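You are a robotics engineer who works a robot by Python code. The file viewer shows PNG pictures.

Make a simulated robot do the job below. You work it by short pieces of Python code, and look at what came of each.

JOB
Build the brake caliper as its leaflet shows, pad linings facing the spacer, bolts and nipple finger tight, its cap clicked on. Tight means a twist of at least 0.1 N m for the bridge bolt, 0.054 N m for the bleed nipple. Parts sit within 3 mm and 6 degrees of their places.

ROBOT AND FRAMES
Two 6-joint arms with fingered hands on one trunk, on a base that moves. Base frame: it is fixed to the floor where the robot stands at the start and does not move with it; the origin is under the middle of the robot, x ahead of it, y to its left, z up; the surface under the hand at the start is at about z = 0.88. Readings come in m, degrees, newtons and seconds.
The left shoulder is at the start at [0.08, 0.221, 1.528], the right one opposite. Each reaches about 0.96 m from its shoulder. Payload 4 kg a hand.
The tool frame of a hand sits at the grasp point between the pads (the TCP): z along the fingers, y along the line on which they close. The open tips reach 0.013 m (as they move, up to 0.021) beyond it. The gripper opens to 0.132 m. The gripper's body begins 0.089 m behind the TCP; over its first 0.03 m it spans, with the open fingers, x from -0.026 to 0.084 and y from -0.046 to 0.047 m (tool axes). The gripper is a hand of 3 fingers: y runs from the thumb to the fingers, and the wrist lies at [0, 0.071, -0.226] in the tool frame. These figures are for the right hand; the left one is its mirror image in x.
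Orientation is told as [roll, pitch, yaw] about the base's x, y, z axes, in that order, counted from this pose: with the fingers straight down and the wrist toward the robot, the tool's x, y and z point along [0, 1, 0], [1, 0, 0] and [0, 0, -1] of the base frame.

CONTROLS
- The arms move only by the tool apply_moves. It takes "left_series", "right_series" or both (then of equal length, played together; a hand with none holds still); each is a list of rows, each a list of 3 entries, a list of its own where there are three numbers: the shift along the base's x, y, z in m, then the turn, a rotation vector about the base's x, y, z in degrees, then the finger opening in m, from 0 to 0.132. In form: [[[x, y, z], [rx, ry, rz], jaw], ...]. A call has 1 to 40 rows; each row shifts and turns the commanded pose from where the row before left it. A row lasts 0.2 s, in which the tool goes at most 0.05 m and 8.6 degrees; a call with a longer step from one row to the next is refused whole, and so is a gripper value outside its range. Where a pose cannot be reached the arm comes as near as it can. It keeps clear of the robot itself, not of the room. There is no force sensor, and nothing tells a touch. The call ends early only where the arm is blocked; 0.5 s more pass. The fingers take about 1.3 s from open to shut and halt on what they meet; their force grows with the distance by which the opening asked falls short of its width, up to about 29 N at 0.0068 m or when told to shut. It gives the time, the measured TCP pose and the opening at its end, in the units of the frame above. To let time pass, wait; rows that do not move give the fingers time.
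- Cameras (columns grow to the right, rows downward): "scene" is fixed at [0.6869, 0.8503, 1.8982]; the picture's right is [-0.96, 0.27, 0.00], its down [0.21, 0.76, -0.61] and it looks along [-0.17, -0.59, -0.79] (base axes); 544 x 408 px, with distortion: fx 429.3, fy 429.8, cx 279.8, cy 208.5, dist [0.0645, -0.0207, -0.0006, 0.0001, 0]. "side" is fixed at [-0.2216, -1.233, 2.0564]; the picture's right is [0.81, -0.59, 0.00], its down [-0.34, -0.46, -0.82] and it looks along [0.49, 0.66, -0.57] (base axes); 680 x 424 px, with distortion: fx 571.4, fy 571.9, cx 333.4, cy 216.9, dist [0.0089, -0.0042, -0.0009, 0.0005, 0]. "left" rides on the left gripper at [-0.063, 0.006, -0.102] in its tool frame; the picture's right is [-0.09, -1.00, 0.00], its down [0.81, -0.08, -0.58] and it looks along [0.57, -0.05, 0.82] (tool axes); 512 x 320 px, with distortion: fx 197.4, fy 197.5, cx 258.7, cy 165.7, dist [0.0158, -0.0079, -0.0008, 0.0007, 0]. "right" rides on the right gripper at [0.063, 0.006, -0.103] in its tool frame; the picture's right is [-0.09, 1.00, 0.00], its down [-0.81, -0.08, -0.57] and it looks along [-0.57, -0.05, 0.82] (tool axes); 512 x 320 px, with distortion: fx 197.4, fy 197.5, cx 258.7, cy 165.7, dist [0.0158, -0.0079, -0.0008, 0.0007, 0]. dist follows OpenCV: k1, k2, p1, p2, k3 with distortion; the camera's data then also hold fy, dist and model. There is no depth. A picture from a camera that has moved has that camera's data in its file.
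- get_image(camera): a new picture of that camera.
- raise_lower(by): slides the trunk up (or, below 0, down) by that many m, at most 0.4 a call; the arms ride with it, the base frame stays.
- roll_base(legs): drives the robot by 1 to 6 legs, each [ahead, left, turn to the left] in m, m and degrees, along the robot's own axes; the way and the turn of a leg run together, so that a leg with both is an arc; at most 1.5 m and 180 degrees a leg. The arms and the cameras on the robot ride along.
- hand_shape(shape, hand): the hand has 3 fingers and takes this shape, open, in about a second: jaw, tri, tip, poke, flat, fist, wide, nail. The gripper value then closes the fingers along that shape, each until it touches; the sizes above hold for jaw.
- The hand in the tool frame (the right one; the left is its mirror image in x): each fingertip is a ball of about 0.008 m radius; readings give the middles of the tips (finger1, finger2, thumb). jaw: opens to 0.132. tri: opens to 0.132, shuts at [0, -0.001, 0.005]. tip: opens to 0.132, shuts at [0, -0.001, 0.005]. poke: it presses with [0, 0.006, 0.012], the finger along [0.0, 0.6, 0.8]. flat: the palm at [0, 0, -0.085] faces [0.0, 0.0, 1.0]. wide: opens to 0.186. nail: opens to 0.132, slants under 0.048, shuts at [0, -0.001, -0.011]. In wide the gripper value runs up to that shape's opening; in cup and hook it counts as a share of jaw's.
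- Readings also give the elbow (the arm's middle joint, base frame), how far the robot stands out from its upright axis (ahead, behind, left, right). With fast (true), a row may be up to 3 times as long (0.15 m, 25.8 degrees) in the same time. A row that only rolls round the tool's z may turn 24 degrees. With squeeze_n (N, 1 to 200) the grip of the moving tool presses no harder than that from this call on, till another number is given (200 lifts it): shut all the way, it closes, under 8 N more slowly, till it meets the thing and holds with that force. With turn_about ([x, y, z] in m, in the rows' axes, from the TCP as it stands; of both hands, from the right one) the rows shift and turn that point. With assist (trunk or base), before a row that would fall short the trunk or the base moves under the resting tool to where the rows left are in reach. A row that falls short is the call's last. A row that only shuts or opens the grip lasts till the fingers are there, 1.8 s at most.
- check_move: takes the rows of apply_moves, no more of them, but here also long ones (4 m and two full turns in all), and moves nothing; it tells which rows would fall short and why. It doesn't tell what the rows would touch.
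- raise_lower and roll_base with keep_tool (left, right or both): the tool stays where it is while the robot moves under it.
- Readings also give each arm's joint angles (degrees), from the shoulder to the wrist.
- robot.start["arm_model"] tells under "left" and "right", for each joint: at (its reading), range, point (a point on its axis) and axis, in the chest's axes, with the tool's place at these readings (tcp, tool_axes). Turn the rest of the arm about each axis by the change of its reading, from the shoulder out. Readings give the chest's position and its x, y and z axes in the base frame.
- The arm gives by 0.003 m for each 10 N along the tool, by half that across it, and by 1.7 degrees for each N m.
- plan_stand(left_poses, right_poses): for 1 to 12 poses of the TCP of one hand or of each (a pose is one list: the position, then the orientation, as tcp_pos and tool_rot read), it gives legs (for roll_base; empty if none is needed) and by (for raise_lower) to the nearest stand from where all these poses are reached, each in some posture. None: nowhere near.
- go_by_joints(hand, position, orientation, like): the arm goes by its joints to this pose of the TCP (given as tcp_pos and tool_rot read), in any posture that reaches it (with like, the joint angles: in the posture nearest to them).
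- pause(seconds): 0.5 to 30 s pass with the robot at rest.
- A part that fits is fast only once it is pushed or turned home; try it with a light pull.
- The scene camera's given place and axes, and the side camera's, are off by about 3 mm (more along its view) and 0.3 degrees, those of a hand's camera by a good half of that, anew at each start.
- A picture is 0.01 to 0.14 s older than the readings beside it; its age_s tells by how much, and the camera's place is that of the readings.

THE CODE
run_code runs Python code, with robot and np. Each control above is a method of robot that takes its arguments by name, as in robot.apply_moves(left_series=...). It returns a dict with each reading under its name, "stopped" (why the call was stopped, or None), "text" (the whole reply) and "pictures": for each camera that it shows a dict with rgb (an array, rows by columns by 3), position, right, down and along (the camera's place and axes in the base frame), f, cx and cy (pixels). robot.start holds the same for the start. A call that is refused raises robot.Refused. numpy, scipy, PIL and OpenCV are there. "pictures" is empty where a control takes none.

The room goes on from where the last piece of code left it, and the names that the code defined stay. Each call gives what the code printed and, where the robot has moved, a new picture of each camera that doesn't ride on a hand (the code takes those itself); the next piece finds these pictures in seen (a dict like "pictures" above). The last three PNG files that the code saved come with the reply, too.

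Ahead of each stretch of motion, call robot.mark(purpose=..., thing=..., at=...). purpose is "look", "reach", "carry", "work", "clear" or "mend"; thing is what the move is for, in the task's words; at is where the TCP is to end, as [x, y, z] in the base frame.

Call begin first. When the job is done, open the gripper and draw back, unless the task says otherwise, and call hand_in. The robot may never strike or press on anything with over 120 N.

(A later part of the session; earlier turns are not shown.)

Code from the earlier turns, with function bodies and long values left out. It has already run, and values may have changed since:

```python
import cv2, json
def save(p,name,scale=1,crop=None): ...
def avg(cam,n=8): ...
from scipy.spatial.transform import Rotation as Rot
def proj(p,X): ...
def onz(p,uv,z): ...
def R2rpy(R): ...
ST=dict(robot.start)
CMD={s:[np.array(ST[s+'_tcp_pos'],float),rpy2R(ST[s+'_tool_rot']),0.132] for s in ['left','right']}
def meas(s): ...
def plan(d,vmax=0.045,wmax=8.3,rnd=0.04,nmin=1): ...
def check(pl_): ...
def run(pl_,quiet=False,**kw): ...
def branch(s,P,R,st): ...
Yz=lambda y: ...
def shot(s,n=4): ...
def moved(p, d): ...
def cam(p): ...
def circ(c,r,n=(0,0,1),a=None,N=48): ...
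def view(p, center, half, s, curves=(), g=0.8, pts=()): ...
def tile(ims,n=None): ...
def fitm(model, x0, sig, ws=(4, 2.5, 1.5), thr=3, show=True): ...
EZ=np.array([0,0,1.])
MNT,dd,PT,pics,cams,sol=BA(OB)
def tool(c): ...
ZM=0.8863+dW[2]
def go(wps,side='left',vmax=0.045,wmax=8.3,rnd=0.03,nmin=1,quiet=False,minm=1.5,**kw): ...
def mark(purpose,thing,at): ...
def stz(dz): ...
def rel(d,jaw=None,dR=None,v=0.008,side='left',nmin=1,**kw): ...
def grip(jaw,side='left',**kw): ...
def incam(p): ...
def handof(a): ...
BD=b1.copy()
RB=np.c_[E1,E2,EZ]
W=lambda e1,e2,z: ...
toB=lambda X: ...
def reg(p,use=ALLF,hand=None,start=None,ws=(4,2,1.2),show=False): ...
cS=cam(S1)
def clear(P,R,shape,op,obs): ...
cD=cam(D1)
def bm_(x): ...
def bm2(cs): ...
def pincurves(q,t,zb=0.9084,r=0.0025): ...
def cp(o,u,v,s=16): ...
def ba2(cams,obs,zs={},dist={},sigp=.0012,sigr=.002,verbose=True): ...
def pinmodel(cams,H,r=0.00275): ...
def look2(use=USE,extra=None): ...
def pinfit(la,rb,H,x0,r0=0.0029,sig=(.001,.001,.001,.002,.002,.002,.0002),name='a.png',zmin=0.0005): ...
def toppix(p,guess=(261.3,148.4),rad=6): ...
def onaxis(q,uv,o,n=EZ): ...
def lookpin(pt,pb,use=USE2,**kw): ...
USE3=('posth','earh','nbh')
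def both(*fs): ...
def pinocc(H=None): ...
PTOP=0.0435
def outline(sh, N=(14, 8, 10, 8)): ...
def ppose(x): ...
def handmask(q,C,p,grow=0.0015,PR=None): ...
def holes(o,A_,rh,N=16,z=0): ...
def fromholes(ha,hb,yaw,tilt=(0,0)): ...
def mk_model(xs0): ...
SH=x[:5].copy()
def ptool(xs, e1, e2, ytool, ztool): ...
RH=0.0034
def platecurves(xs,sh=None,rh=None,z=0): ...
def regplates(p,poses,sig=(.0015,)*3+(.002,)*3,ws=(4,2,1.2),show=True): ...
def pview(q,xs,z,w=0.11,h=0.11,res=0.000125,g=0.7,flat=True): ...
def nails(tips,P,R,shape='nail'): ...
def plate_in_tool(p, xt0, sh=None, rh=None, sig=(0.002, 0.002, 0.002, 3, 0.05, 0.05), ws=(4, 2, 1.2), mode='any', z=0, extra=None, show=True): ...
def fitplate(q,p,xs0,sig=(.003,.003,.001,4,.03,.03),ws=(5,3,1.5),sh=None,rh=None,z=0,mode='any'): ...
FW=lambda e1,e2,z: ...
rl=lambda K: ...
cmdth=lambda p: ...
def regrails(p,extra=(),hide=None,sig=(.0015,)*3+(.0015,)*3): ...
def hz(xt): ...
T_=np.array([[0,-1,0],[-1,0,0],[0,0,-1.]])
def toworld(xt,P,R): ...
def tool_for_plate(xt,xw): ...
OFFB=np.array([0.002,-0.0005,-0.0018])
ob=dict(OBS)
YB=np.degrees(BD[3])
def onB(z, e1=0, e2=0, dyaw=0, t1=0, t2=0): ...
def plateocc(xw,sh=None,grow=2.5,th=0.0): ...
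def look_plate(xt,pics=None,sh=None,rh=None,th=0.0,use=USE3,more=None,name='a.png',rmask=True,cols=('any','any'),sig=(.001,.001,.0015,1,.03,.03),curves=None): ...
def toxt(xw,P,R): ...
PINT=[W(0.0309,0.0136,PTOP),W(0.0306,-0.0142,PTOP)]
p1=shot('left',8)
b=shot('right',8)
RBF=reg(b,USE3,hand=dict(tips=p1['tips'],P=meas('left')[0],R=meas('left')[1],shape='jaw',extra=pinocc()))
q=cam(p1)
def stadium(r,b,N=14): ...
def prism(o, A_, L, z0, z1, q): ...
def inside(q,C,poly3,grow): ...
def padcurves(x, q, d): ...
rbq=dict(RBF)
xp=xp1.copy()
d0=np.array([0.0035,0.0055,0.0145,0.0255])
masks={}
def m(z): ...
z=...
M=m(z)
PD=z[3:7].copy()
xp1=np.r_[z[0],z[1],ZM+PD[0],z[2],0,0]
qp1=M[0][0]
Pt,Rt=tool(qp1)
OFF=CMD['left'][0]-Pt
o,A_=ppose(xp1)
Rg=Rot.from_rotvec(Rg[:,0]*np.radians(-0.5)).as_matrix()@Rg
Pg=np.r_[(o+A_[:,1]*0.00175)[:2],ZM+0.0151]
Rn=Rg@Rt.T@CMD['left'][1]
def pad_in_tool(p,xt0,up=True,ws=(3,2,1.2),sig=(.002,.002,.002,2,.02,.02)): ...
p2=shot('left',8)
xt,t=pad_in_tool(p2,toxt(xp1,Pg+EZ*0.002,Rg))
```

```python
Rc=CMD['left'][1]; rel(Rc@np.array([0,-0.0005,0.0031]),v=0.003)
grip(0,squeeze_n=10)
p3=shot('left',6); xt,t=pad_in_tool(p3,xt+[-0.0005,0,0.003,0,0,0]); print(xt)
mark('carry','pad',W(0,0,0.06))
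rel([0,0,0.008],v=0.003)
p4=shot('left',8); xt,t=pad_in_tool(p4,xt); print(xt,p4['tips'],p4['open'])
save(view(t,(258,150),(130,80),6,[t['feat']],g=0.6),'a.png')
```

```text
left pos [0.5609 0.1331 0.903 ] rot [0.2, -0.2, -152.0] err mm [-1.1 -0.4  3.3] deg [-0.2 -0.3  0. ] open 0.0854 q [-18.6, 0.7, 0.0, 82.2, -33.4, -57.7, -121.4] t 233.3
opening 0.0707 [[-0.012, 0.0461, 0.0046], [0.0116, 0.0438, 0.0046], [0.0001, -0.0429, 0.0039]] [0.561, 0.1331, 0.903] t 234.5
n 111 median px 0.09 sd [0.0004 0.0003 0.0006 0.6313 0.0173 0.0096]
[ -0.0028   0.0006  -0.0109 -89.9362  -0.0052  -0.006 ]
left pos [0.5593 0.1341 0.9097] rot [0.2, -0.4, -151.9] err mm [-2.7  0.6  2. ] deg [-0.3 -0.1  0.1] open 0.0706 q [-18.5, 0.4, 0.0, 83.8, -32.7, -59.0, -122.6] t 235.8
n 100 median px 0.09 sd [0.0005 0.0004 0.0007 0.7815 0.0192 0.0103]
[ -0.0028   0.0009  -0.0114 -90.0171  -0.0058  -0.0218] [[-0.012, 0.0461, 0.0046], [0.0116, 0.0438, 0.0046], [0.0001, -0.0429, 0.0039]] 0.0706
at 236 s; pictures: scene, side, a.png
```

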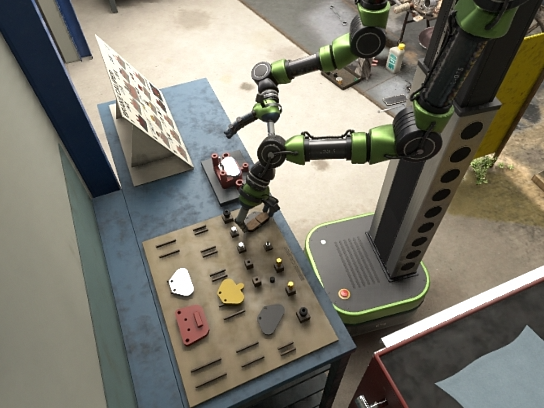

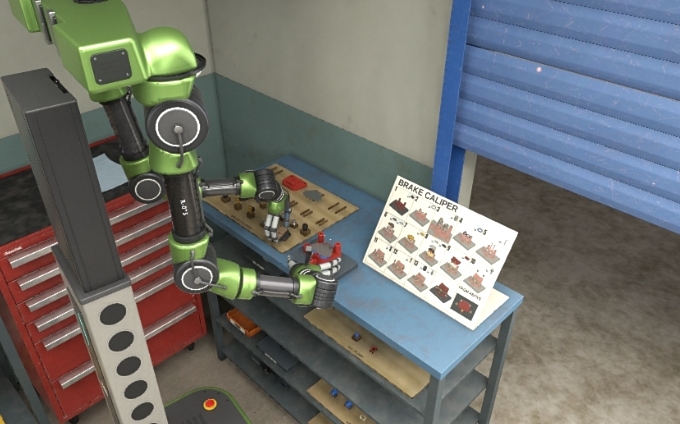

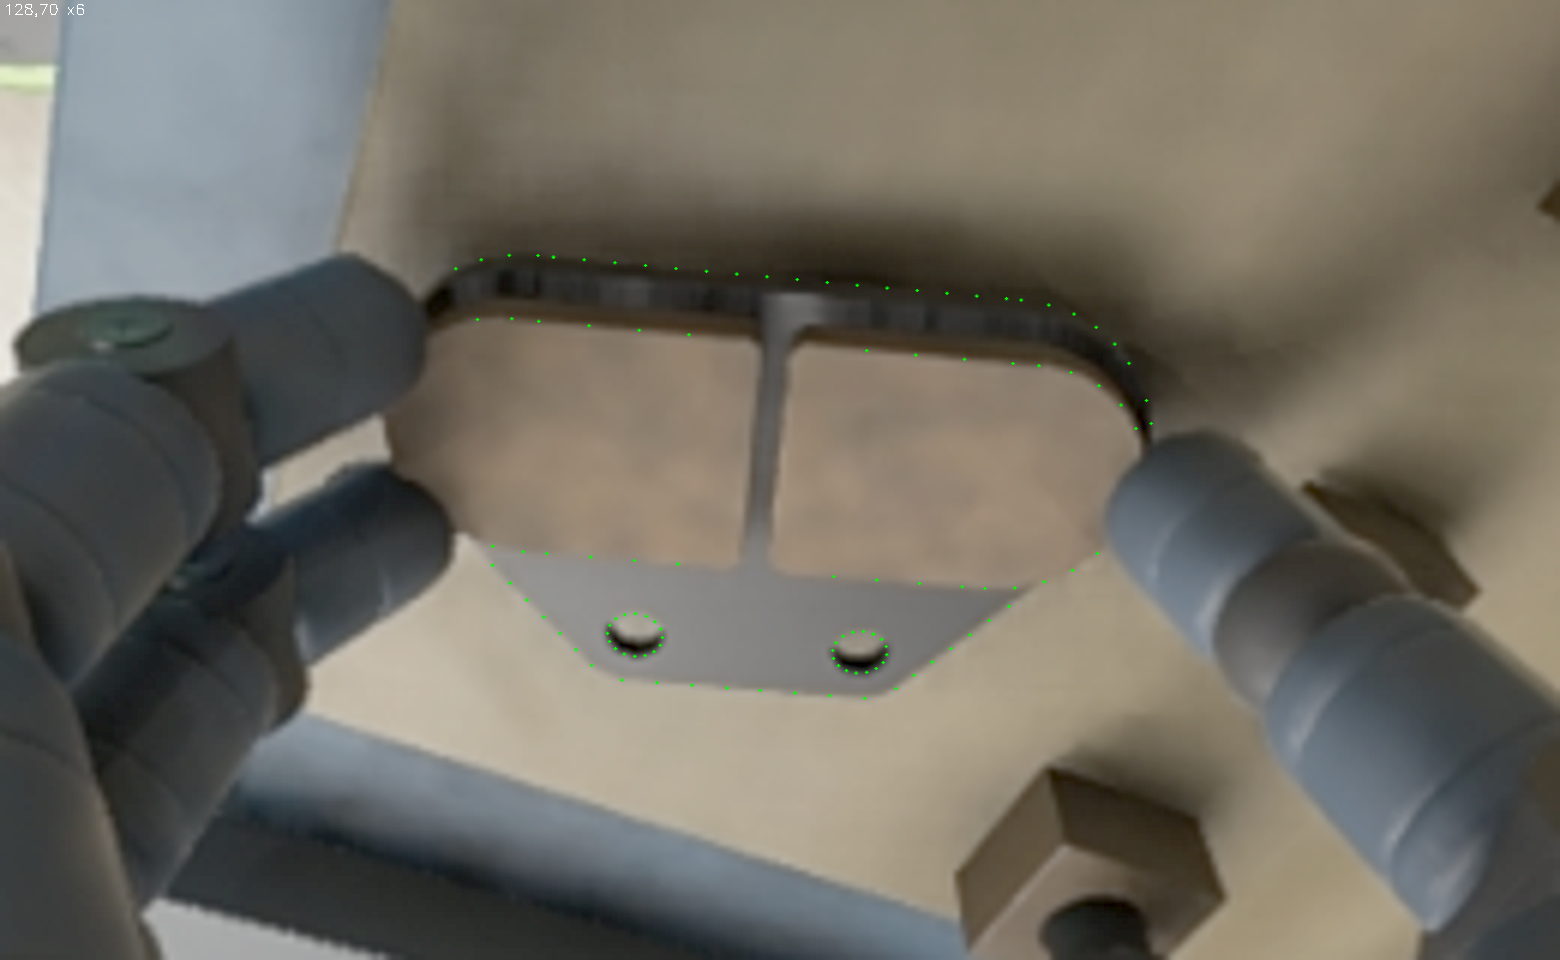

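```python
xt=(xt+np.array([-0.0028,0.0006,-0.0109,-89.94,-0.005,-0.006]))/2
Pp,Rp=tool_for_plate(xt,onB(PTOP+0.0035+0.007,e1=0.0017,e2=-0.0003)); print(toB(Pp),R2rpy(Rp),branch('left',Pp,Rp,ST))
print(clear(Pp-EZ*0.042,Rp,'jaw',0.0706,ob),clear(Pp-EZ*0.042,Rp,'jaw',0.085,ob))
Pc,Rc,_=CMD['left']
wps=[(Pc+EZ*0.015,Rc,0,0.012),(Pc+[0.005,-0.03,0.075],Yz(-128),0,0.035),(Pp+OFFB+[-0.003,0.05,0.002],Yz(-92),0,0.035),(Pp+OFFB,Rp,0,0.02)]
pp=plan({'left':wps},rnd=0.025,wmax=7.5); check(pp)
for P,R,_ in pp['left'][::2]:
    xw=toworld(xt,P-OFFB,R); o2,A2_=ppose(xw); C=o2+outline(SH)@A2_.T; print(toB(o2).round(3),round(xw[3]),'low',round(C[:,2].min()-BD[2]-0.0035,3),clear(P-OFFB,R,'jaw',0.0706,ob))
```

```text
[0.0023 0.0025 0.0651] [  0.7953  -0.309  -81.6355] (np.float64(3.4470292459377987), array([ -37.2078,   33.6711,    0.    ,   50.4745,  -29.123 , -111.553 ,  -48.3492]))
{'post1': 18.5, 'post2': 6.1, 'pin1': 30.4, 'pin2': 18.3} {'post1': 20.6, 'post2': 7.5, 'pin1': 34.5, 'pin2': 22.6}
left 14 rows, margin 4.1 [ -37.   34.    0.   49.  -29. -111.  -48.]
every row is in reach
left fingertips at the last pose, as now bent (base frame): [[0.586, -0.108, 0.989], [0.609, -0.103, 0.99], [0.584, -0.019, 0.99]]
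[-0.002  0.199 -0.027] -62 low -0.031 {'post1': 127.7, 'post2': 197.1, 'pin1': 151.8, 'pin2': 178.0}
[-0.002  0.191 -0.001] -56 low -0.005 {'post1': 119.3, 'post2': 187.2, 'pin1': 141.0, 'pin2': 166.9}
[-0.001  0.171  0.033] -41 low 0.029 {'post1': 97.8, 'post2': 166.0, 'pin1': 120.2, 'pin2': 146.2}
[0.001 0.132 0.047] -27 low 0.043 {'post1': 59.7, 'post2': 123.3, 'pin1': 77.7, 'pin2': 103.1}
[0.003 0.086 0.052] -13 low 0.048 {'post1': 30.7, 'post2': 76.5, 'pin1': 33.1, 'pin2': 55.3}
[0.004 0.041 0.055] 0 low 0.051 {'post1': 39.9, 'post2': 38.4, 'pin1': 19.5, 'pin2': 18.5}
[0.002 0.006 0.054] 7 low 0.051 {'post1': 31.1, 'post2': 23.9, 'pin1': 38.3, 'pin2': 20.3}
at 236 s; pictures: scene, side
```

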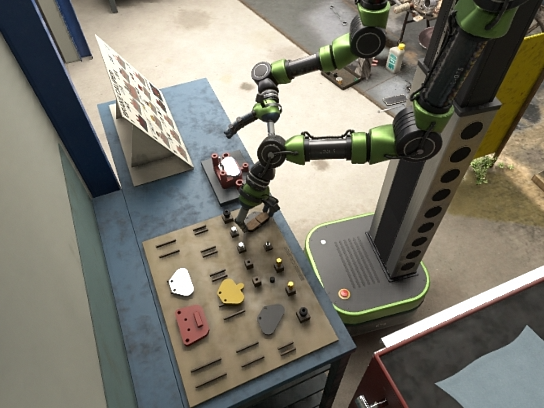

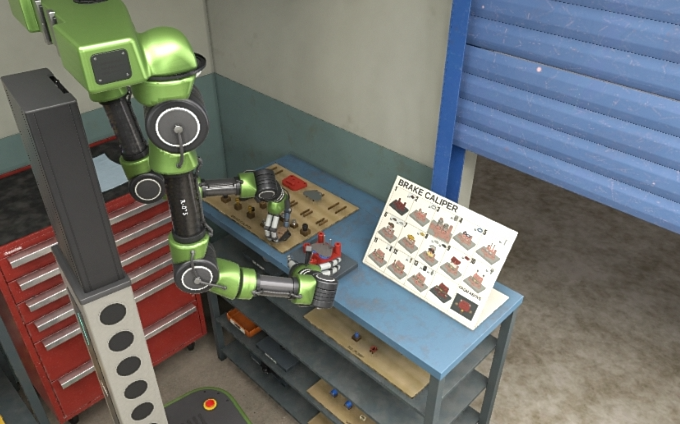

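```python
run(pp)
def look_thick(xt,cvf,occ,pics=None,use=USE3,more=None,name='a.png',sig=(.001,.001,.0015,1,.02,.02),right=True,ctr=(0.022,0,0)):
    # cvf(x,q) -> (curves, masks)
    a,b=pics or (shot('left',8),shot('right',8)); H=handof(a); xw=toworld(xt,H['P'],H['R'])
    hm=lambda q,C: handmask(q,C,a,grow=0.0015,PR=(H['P'],H['R']))
    H['extra']=both(occ(xw),hm,pinocc(),*([more] if more else []))
    la=reg(a,use,hand=H); rb=reg(b,use,hand=H); P,R=tool(la); x0=toworld(xt,P,R); qs=(la,rb) if right else (la,)
    mk=[[k&handmask(q,C,a,grow=0.0015,PR=(P,R)) for C,k in zip(*cvf(x0,q))] for q in qs]
    m=lambda x:[(q,C,'any',True,k) for q,mq in zip(qs,mk) for C,k in zip(cvf(x,q,False)[0],mq)]
    x,E=fitm(m,x0,sig,ws=(3,2,1.2)); o,A_=ppose(x); M=m(x); o0,A0=ppose(x0)
    print('holes',[toB(o+A_@[0.029,s*0.014,0])*1e3 for s in (1,-1)],'yaw',round(x[3]-YB,2),'tilt',RB.T@A_[:,2],'pred',toB(o0+A0@[0.029,0,0])*1e3,round(x0[3]-YB,2),'corr',la['corr']*1e3,rb['corr']*1e3)
    pins=np.vstack([circ(c,0.0029,N=12) for c in PINT])
    save(tile([view(q,o+A_@np.array(ctr),h,s,[np.vstack([k[1][k[4]] for k in M if k[0] is q]+[o[None]]),q['feat'],pins],g=0.7) for q,h,s in((la,(60,50),8),(rb,(55,44),9))]),name)
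    return x,P,R,la,rb
def padup(x,q,masks=True):
    Cs=padcurves(x,q,PD)
    if not masks: return Cs,None
    return Cs,[~inside(q,C,Cs[3],1.5) for C in Cs[:3]]+[np.abs(stadium(*PD[2:])[:,1])>0.005]
padocc=lambda xw: both(plateocc(xw,th=PD[0]),lambda q,C: ~inside(q,C,padcurves(xw,q,PD)[3],2))
xw,Pt,Rt,la,rb=look_thick(xt,padup,padocc); print(toxt(xw,Pt,Rt),xt)
```

```text
left pos [ 0.5897 -0.0613  0.9944] rot [0.9, -0.1, -81.4] err mm [-2.1 -0.   1.5] deg [ 0.2 -0.1  0.2] open 0.0033 q [-37.7, 33.5, 0.0, 51.0, -29.3, -112.4, -47.9] t 239.1
n 29 median px 0.33 sd [0.0004 0.0008 0.0006 1.1762 0.013  0.0168]
holes [array([29.6494, 12.0475, 53.7384]), array([ 29.3356, -15.9498,  53.5173])] yaw -0.65 tilt [-0.0074 -0.0078  0.9999] pred [30.1869 -0.5026 53.5533] 0.17 corr [ 1.1385 -1.5236  0.0772  0.879  -0.0543  1.3974] [-0.1772  0.1476 -0.5195 -0.3822 -1.8523 -0.1487]
[ -0.0038   0.0014  -0.0113 -90.7948  -0.0065  -0.0064] [ -0.0028   0.0007  -0.0112 -89.9786  -0.0054  -0.0139]
at 239 s; pictures: scene, side, a.png
```

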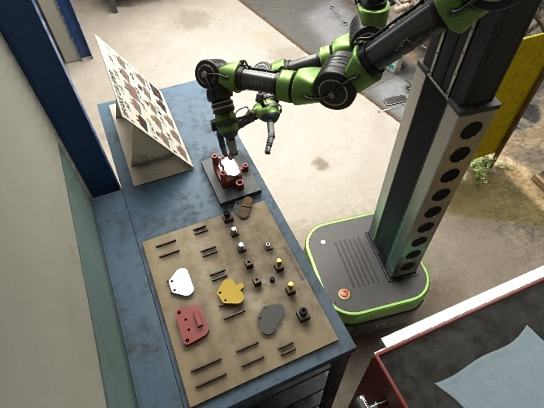

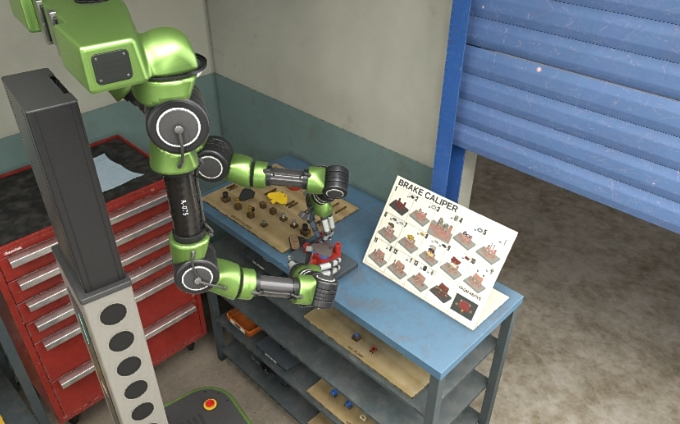

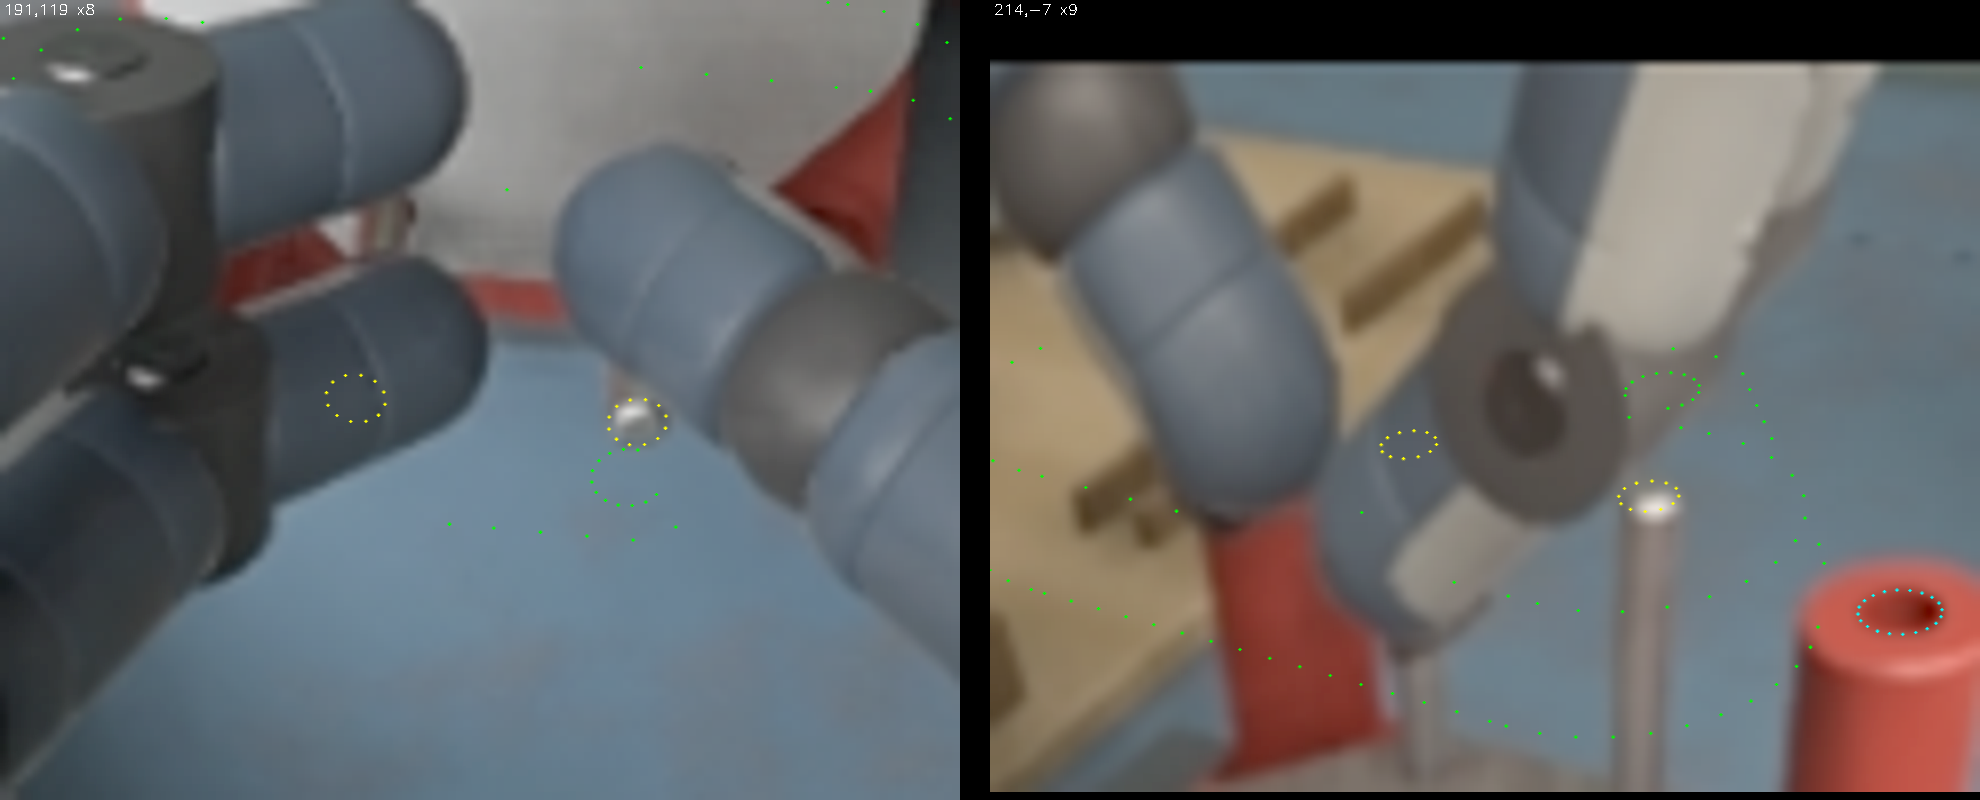

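```python
pl=shot('left',8); pr_=shot('right',8); Sc=avg('scene',8); qS=dict(cS,rgb=Sc['rgb']); D_=avg('side',8); qD=dict(cD,rgb=D_['rgb'])
save(pl,'a.png',3); save(pr_,'b.png',3); save(tile([view(qS,(240,200),(50,45),9),view(qD,(300,240),(50,45),9)]),'c.png'); print(pl['tips'],ST['time'])
```

```text
[[-0.0116, 0.0146, 0.0055], [0.0123, 0.0114, 0.0059], [-0.0001, -0.0092, 0.0049]] 239.1
at 239 s; pictures: a.png, b.png, c.png
```

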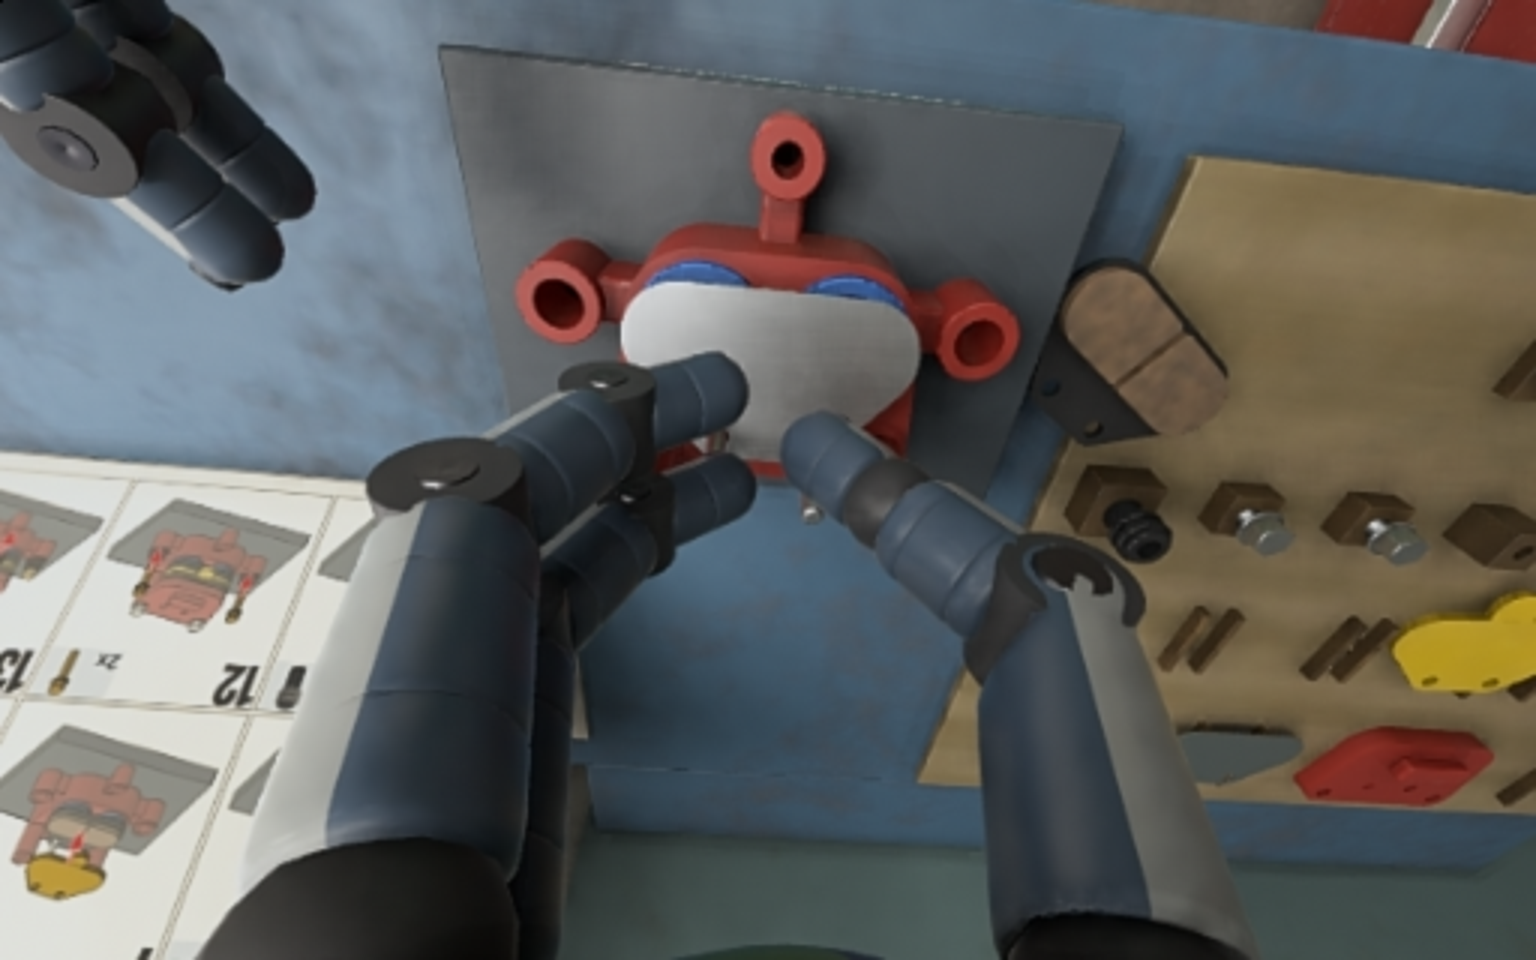

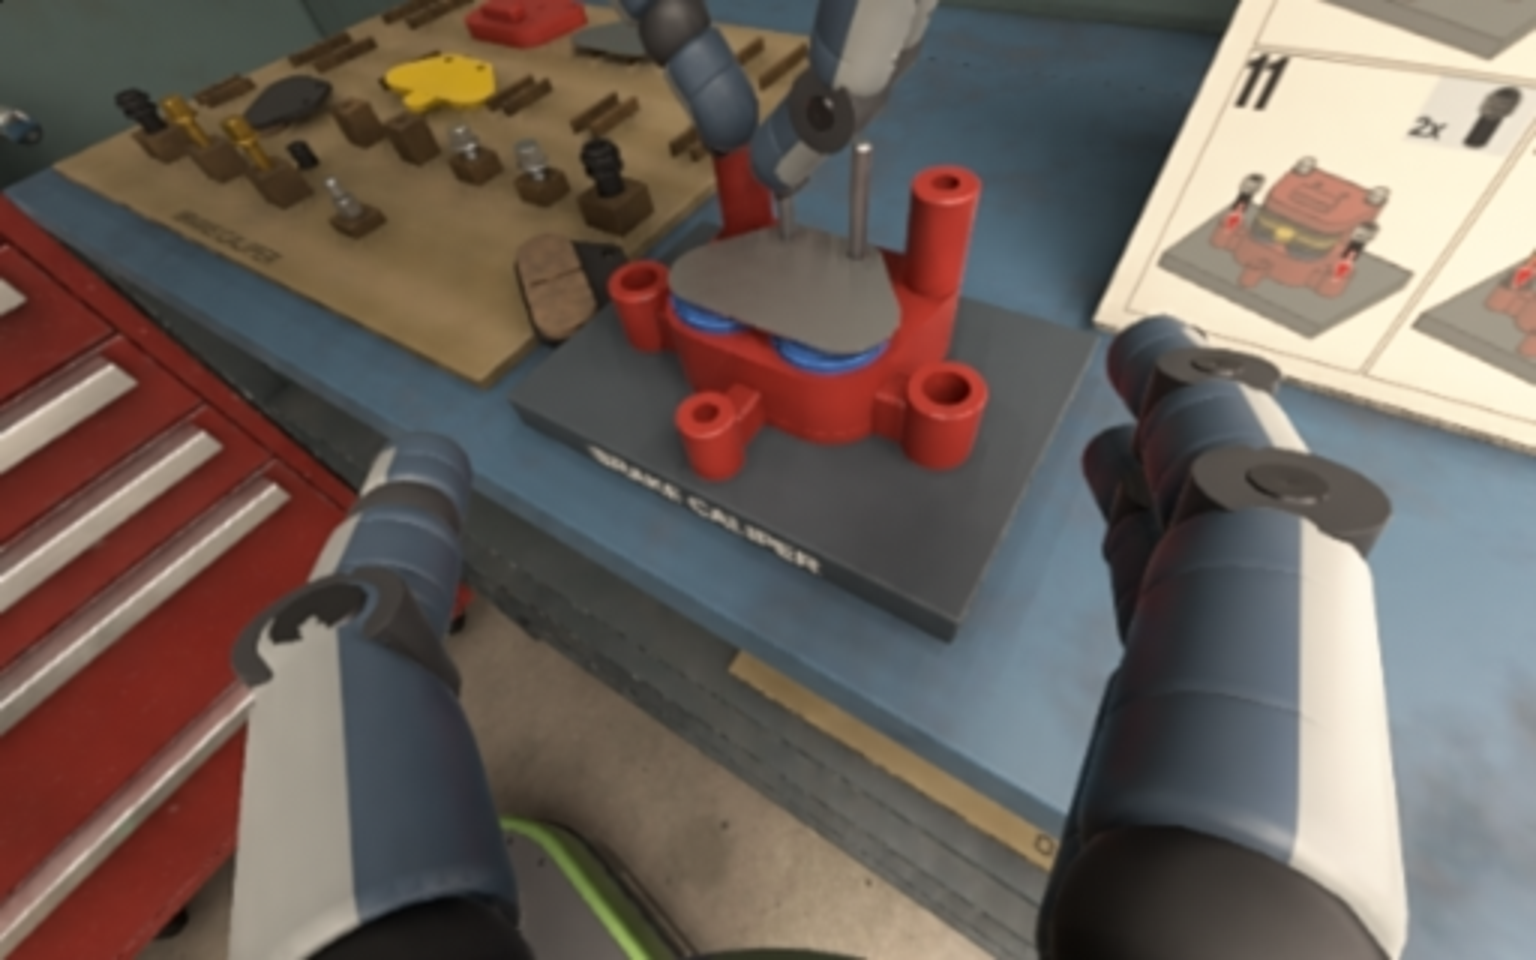

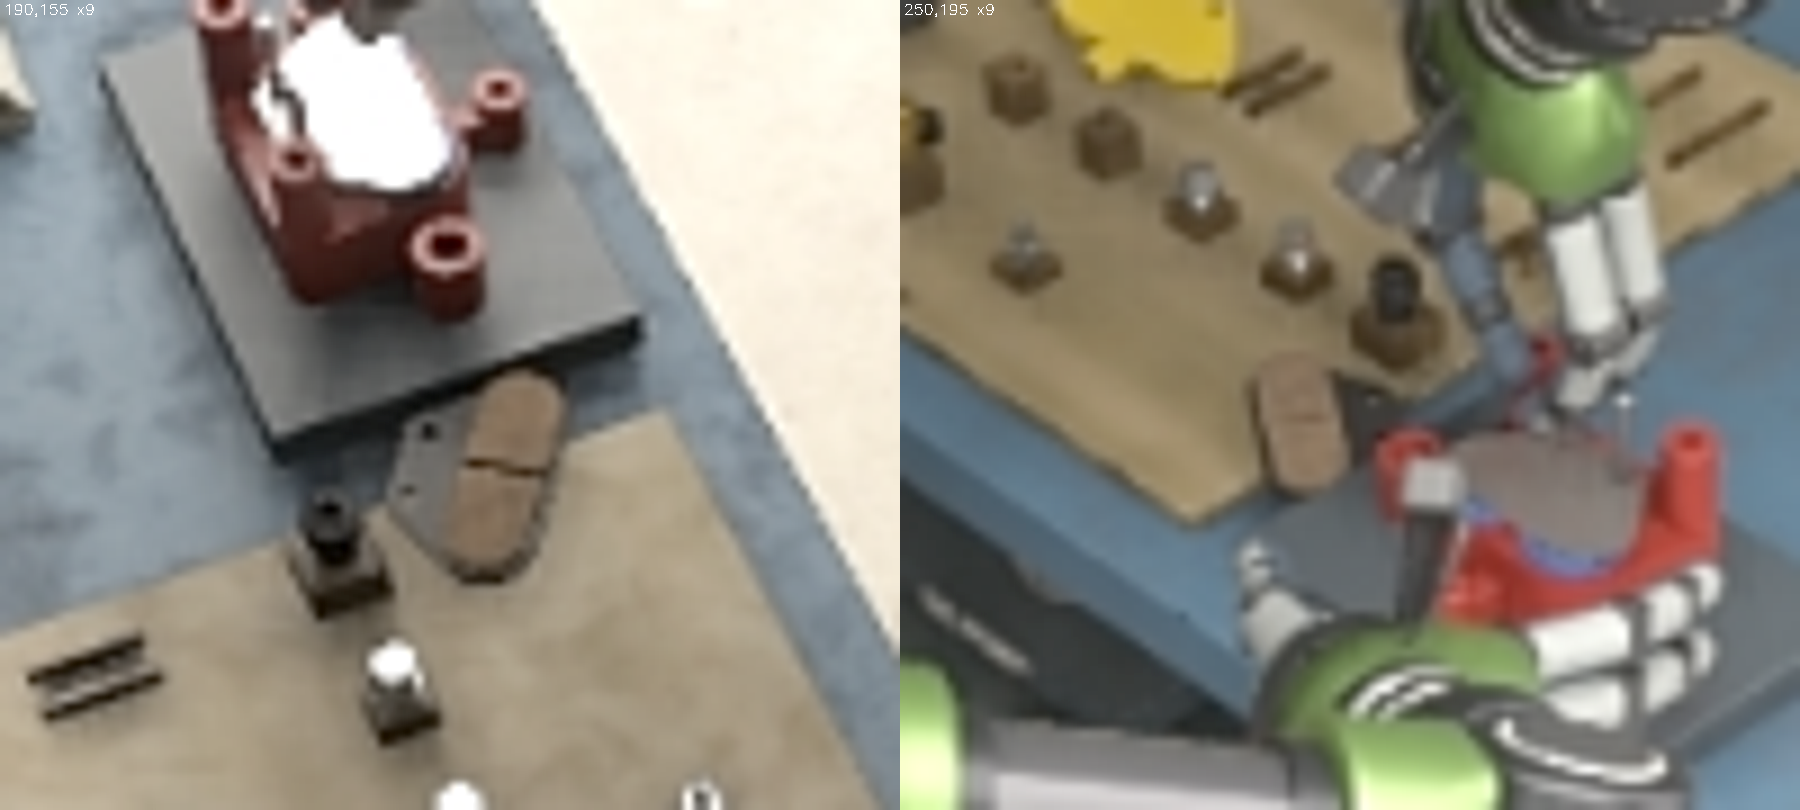

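```python
H=handof(pl); H['extra']=both(pinocc(),lambda q,C: handmask(q,C,pl,PR=(H['P'],H['R'])),plateocc(onB(0.008,e1=0.0015)))
la=reg(pl,USE3,hand=H); rb=reg(pr_,USE3,hand=H)
ha=onz(la,[(1049/3-.3,387/3-.3)],ZM+0.0035)[0]; hb=onz(la,[(1094/3-.3,431/3-.3)],ZM+0.0035)[0]; yaw=np.degrees(np.arctan2(*(hb-ha)[1::-1]))-90; print(ha,hb,np.linalg.norm(ha-hb),yaw)
x0=fromholes(ha,hb,yaw)
mk=[padup(x0,la)[1],padup(x0,rb)[1]]
edge=lambda C: toB_(C)
toB_=lambda C: (C-BD[:3])@RB
for i,C in enumerate(padup(x0,rb)[0]): mk[1][i]=mk[1][i]&(toB_(C)[:,1]>0.125)
m=lambda x:[(q,C,'any',True,k) for q,mq in zip((la,rb),mk) for C,k in zip(padup(x,q,False)[0],mq)]
xp1,E=fitm(m,x0,(.002,.002,.001,3,.05,.05),ws=(3,2,1.2)); print(xp1,xp1[2]-ZM,toB(xp1[:3])); M=m(xp1)
o,A_=ppose(xp1)
save(tile([view(la,o,(50,50),9,[np.vstack([k[1][k[4]] for k in M[:4]])],g=0.6),view(rb,o,(40,36),12,[np.vstack([k[1][k[4]] for k in M[4:]])],g=0.6)]),'a.png')
save(tile([pview(la,xp1,ZM,w=0.14,h=0.13,res=0.00015,g=0.6),pview(la,xp1,0.898,w=0.14,h=0.13,res=0.00015,g=0.6)]),'b.png')
```

```text
[0.5967 0.0458 0.8909] [0.6096 0.0725 0.8909] 0.029708233765023302 -25.8703393521386
n 173 median px 0.19 sd [0.0003 0.0006 0.0008 0.3515 0.0149 0.0137]
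[  0.5769   0.0718   0.8912 -25.8167   0.002   -0.0003] 0.003801486747127103 [ 0.0089  0.1355 -0.0384]
at 239 s; pictures: a.png, b.png
```

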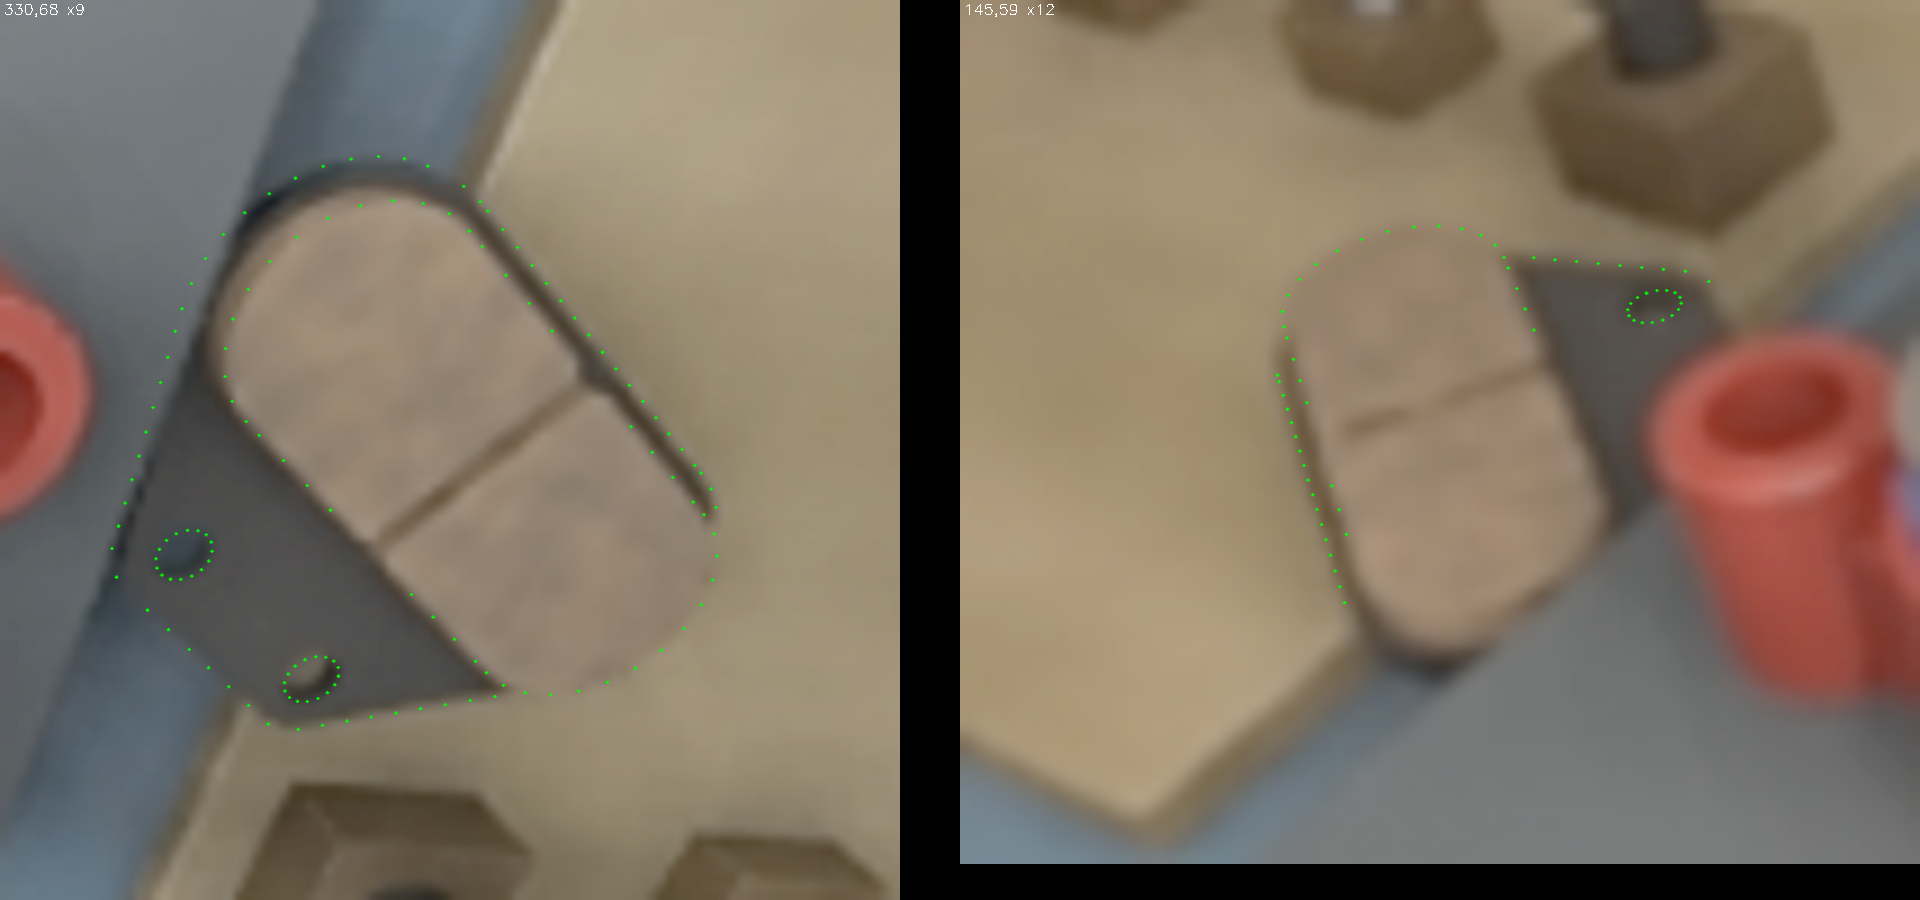

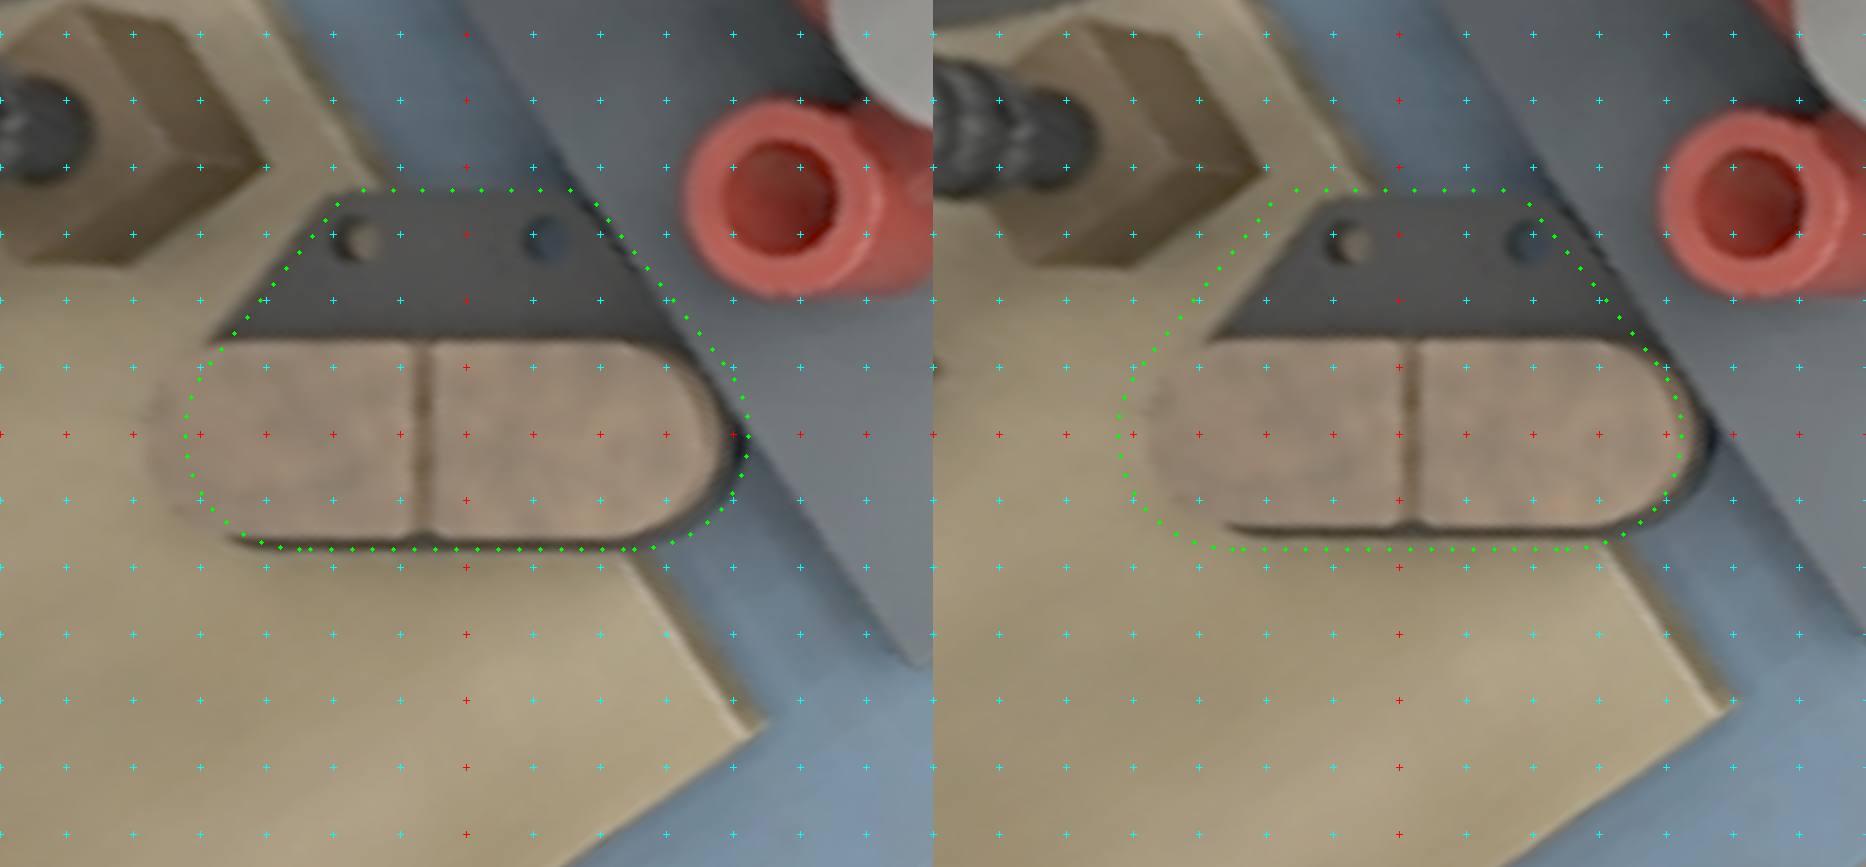

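```python
o,A_=ppose(xp1); Pq=o+A_[:,0]*0.009+EZ*0.008
for dz in (0,-0.08,-0.17):
    for tilt in ((0,0),(-6,0),(6,0),(0,6),(0,-6)):
        row=[]
        for yaw in (-185,-190,-195,-200,-206):
            R=Yz(yaw)@Rot.from_rotvec([tilt[0],tilt[1],0],degrees=True).as_matrix(); b_=branch('left',Pq,R,stz(dz)); row.append((round(b_[0]),int(b_[1][6])))
        print(dz,tilt,row)
```

```text
0 (0, 0) [(15, -156), (7, -165), (-2, -173), (-5, 177), (5, 166)]
0 (-6, 0) [(12, -160), (5, -167), (-3, -174), (-6, 177), (3, 168)]
0 (6, 0) [(20, -151), (10, -161), (0, -172), (-5, 176), (8, 164)]
0 (0, 6) [(10, -162), (1, -171), (-8, 179), (1, 171), (11, 161)]
0 (0, -6) [(20, -152), (12, -159), (4, -167), (-4, -176), (-1, 173)]
-0.08 (0, 0) [(11, -161), (4, -167), (-3, -174), (-6, 177), (3, 169)]
-0.08 (-6, 0) [(9, -163), (3, -169), (-4, -175), (-6, 178), (1, 170)]
-0.08 (6, 0) [(14, -158), (6, -165), (-2, -174), (-6, 177), (4, 167)]
-0.08 (0, 6) [(8, -164), (1, -171), (-6, -178), (-3, 174), (6, 166)]
-0.08 (0, -6) [(14, -158), (7, -164), (0, -171), (-7, -178), (-1, 172)]
-0.17 (0, 0) [(8, -164), (2, -170), (-4, -175), (-6, 178), (1, 171)]
-0.17 (-6, 0) [(6, -165), (1, -170), (-4, -176), (-6, 178), (0, 172)]
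-0.17 (6, 0) [(10, -162), (3, -168), (-3, -175), (-6, 178), (2, 170)]
-0.17 (0, 6) [(7, -165), (1, -171), (-5, -177), (-5, 177), (2, 170)]
-0.17 (0, -6) [(8, -163), (3, -169), (-3, -174), (-7, 179), (0, 172)]
at 239 s; pictures: none, as the robot has not moved
```

```python
YG=-192; Rg=Yz(YG); thc=o+A_@[0.0415,0.0100,0]; Pg=np.r_[(thc+Rg[:,1]*0.039)[:2],ZM+0.0147]
OFF=np.array([0.0018,-0.0005,-0.0017])
mark('mend','pad',Pg); Pc,Rc,_=CMD['left']
wps=[(Pc+[0,0.03,0.004],Yz(-100),0.06),(Pg+OFF+[0,-0.005,0.065],Yz(-178),0.06),(Pg+OFF+EZ*0.03,Rg,0.06,0.02),(Pg+OFF+EZ*0.012,Rg,0.06,0.01)]
pp=plan({'left':wps},rnd=0.025); check(pp)
ob2=dict(ob); ob2['bush1']=(PT['bush1'],0.009); ob2['ear1']=(W(-0.002,0.062,-0.004),0.012)
print([min(clear(P,R,'jaw',j,ob2).values()) for P,R,j in pp['left']])
```

```text
left 18 rows, margin 2.4 [ -19.    3.    0.   81.   -7.  -44. -169.]
every row is in reach
left fingertips at the last pose, as now bent (base frame): [[0.569, 0.085, 0.909], [0.568, 0.061, 0.908], [0.589, 0.069, 0.91]]
[17.6, 15.5, 16.8, 21.8, 22.2, 26.1, 33.6, 38.2, 40.0, 37.9, 39.1, 40.1, 33.1, 24.3, 19.3, 18.6, 17.9, 17.6]
at 239 s; pictures: scene, side
```

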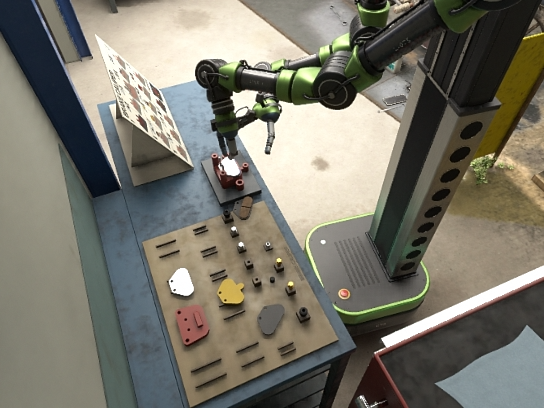

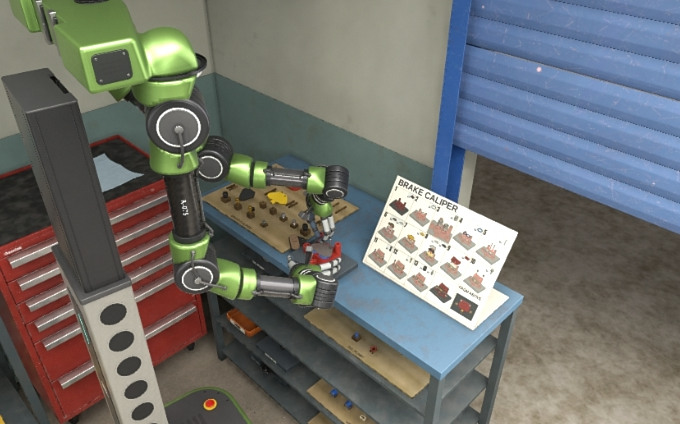

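```python
run(pp)
p5=shot('left',8); Pt,Rt=tool(cam(p5)); xt,t=pad_in_tool(p5,toxt(xp1,Pt,Rt),ws=(4,2,1.2)); print(xt,toxt(xp1,Pg,Rg),p5['tips'])
def onplate(xt,pts):
    o,A_=ppose(xt); return [(A_.T@(T_@np.array(p_)-o)*1e3).round(1) for p_ in pts]
print(onplate(xt,p5['tips']))
save(view(t,(258,140),(130,90),5,[t['feat']],g=0.6),'a.png')
```

```text
left pos [0.5813 0.0704 0.9157] rot [0.0, -0.3, 168.3] err mm [-1.   0.1  3.3] deg [0.1 0.3 0.3] open 0.06 q [-20.1, 3.2, 0.0, 81.4, -7.6, -45.2, -168.1] t 243.1
n 124 median px 0.11 sd [0.0001 0.0002 0.0006 0.2708 0.0114 0.0121]
[ -0.0032  -0.0005  -0.023  -14.112   -0.0022   0.0009] [ -0.0037   0.0002  -0.0109 -13.8167   0.002    0.0002] [[-0.0118, 0.0381, 0.0045], [0.0116, 0.0383, 0.0052], [0.0002, -0.039, 0.0043]]
[array([-36.8,   3.4,  18.6]), array([-31.3, -19.3,  17.9]), array([40.9, 10.6, 18.6])]
at 243 s; pictures: scene, side, a.png
```

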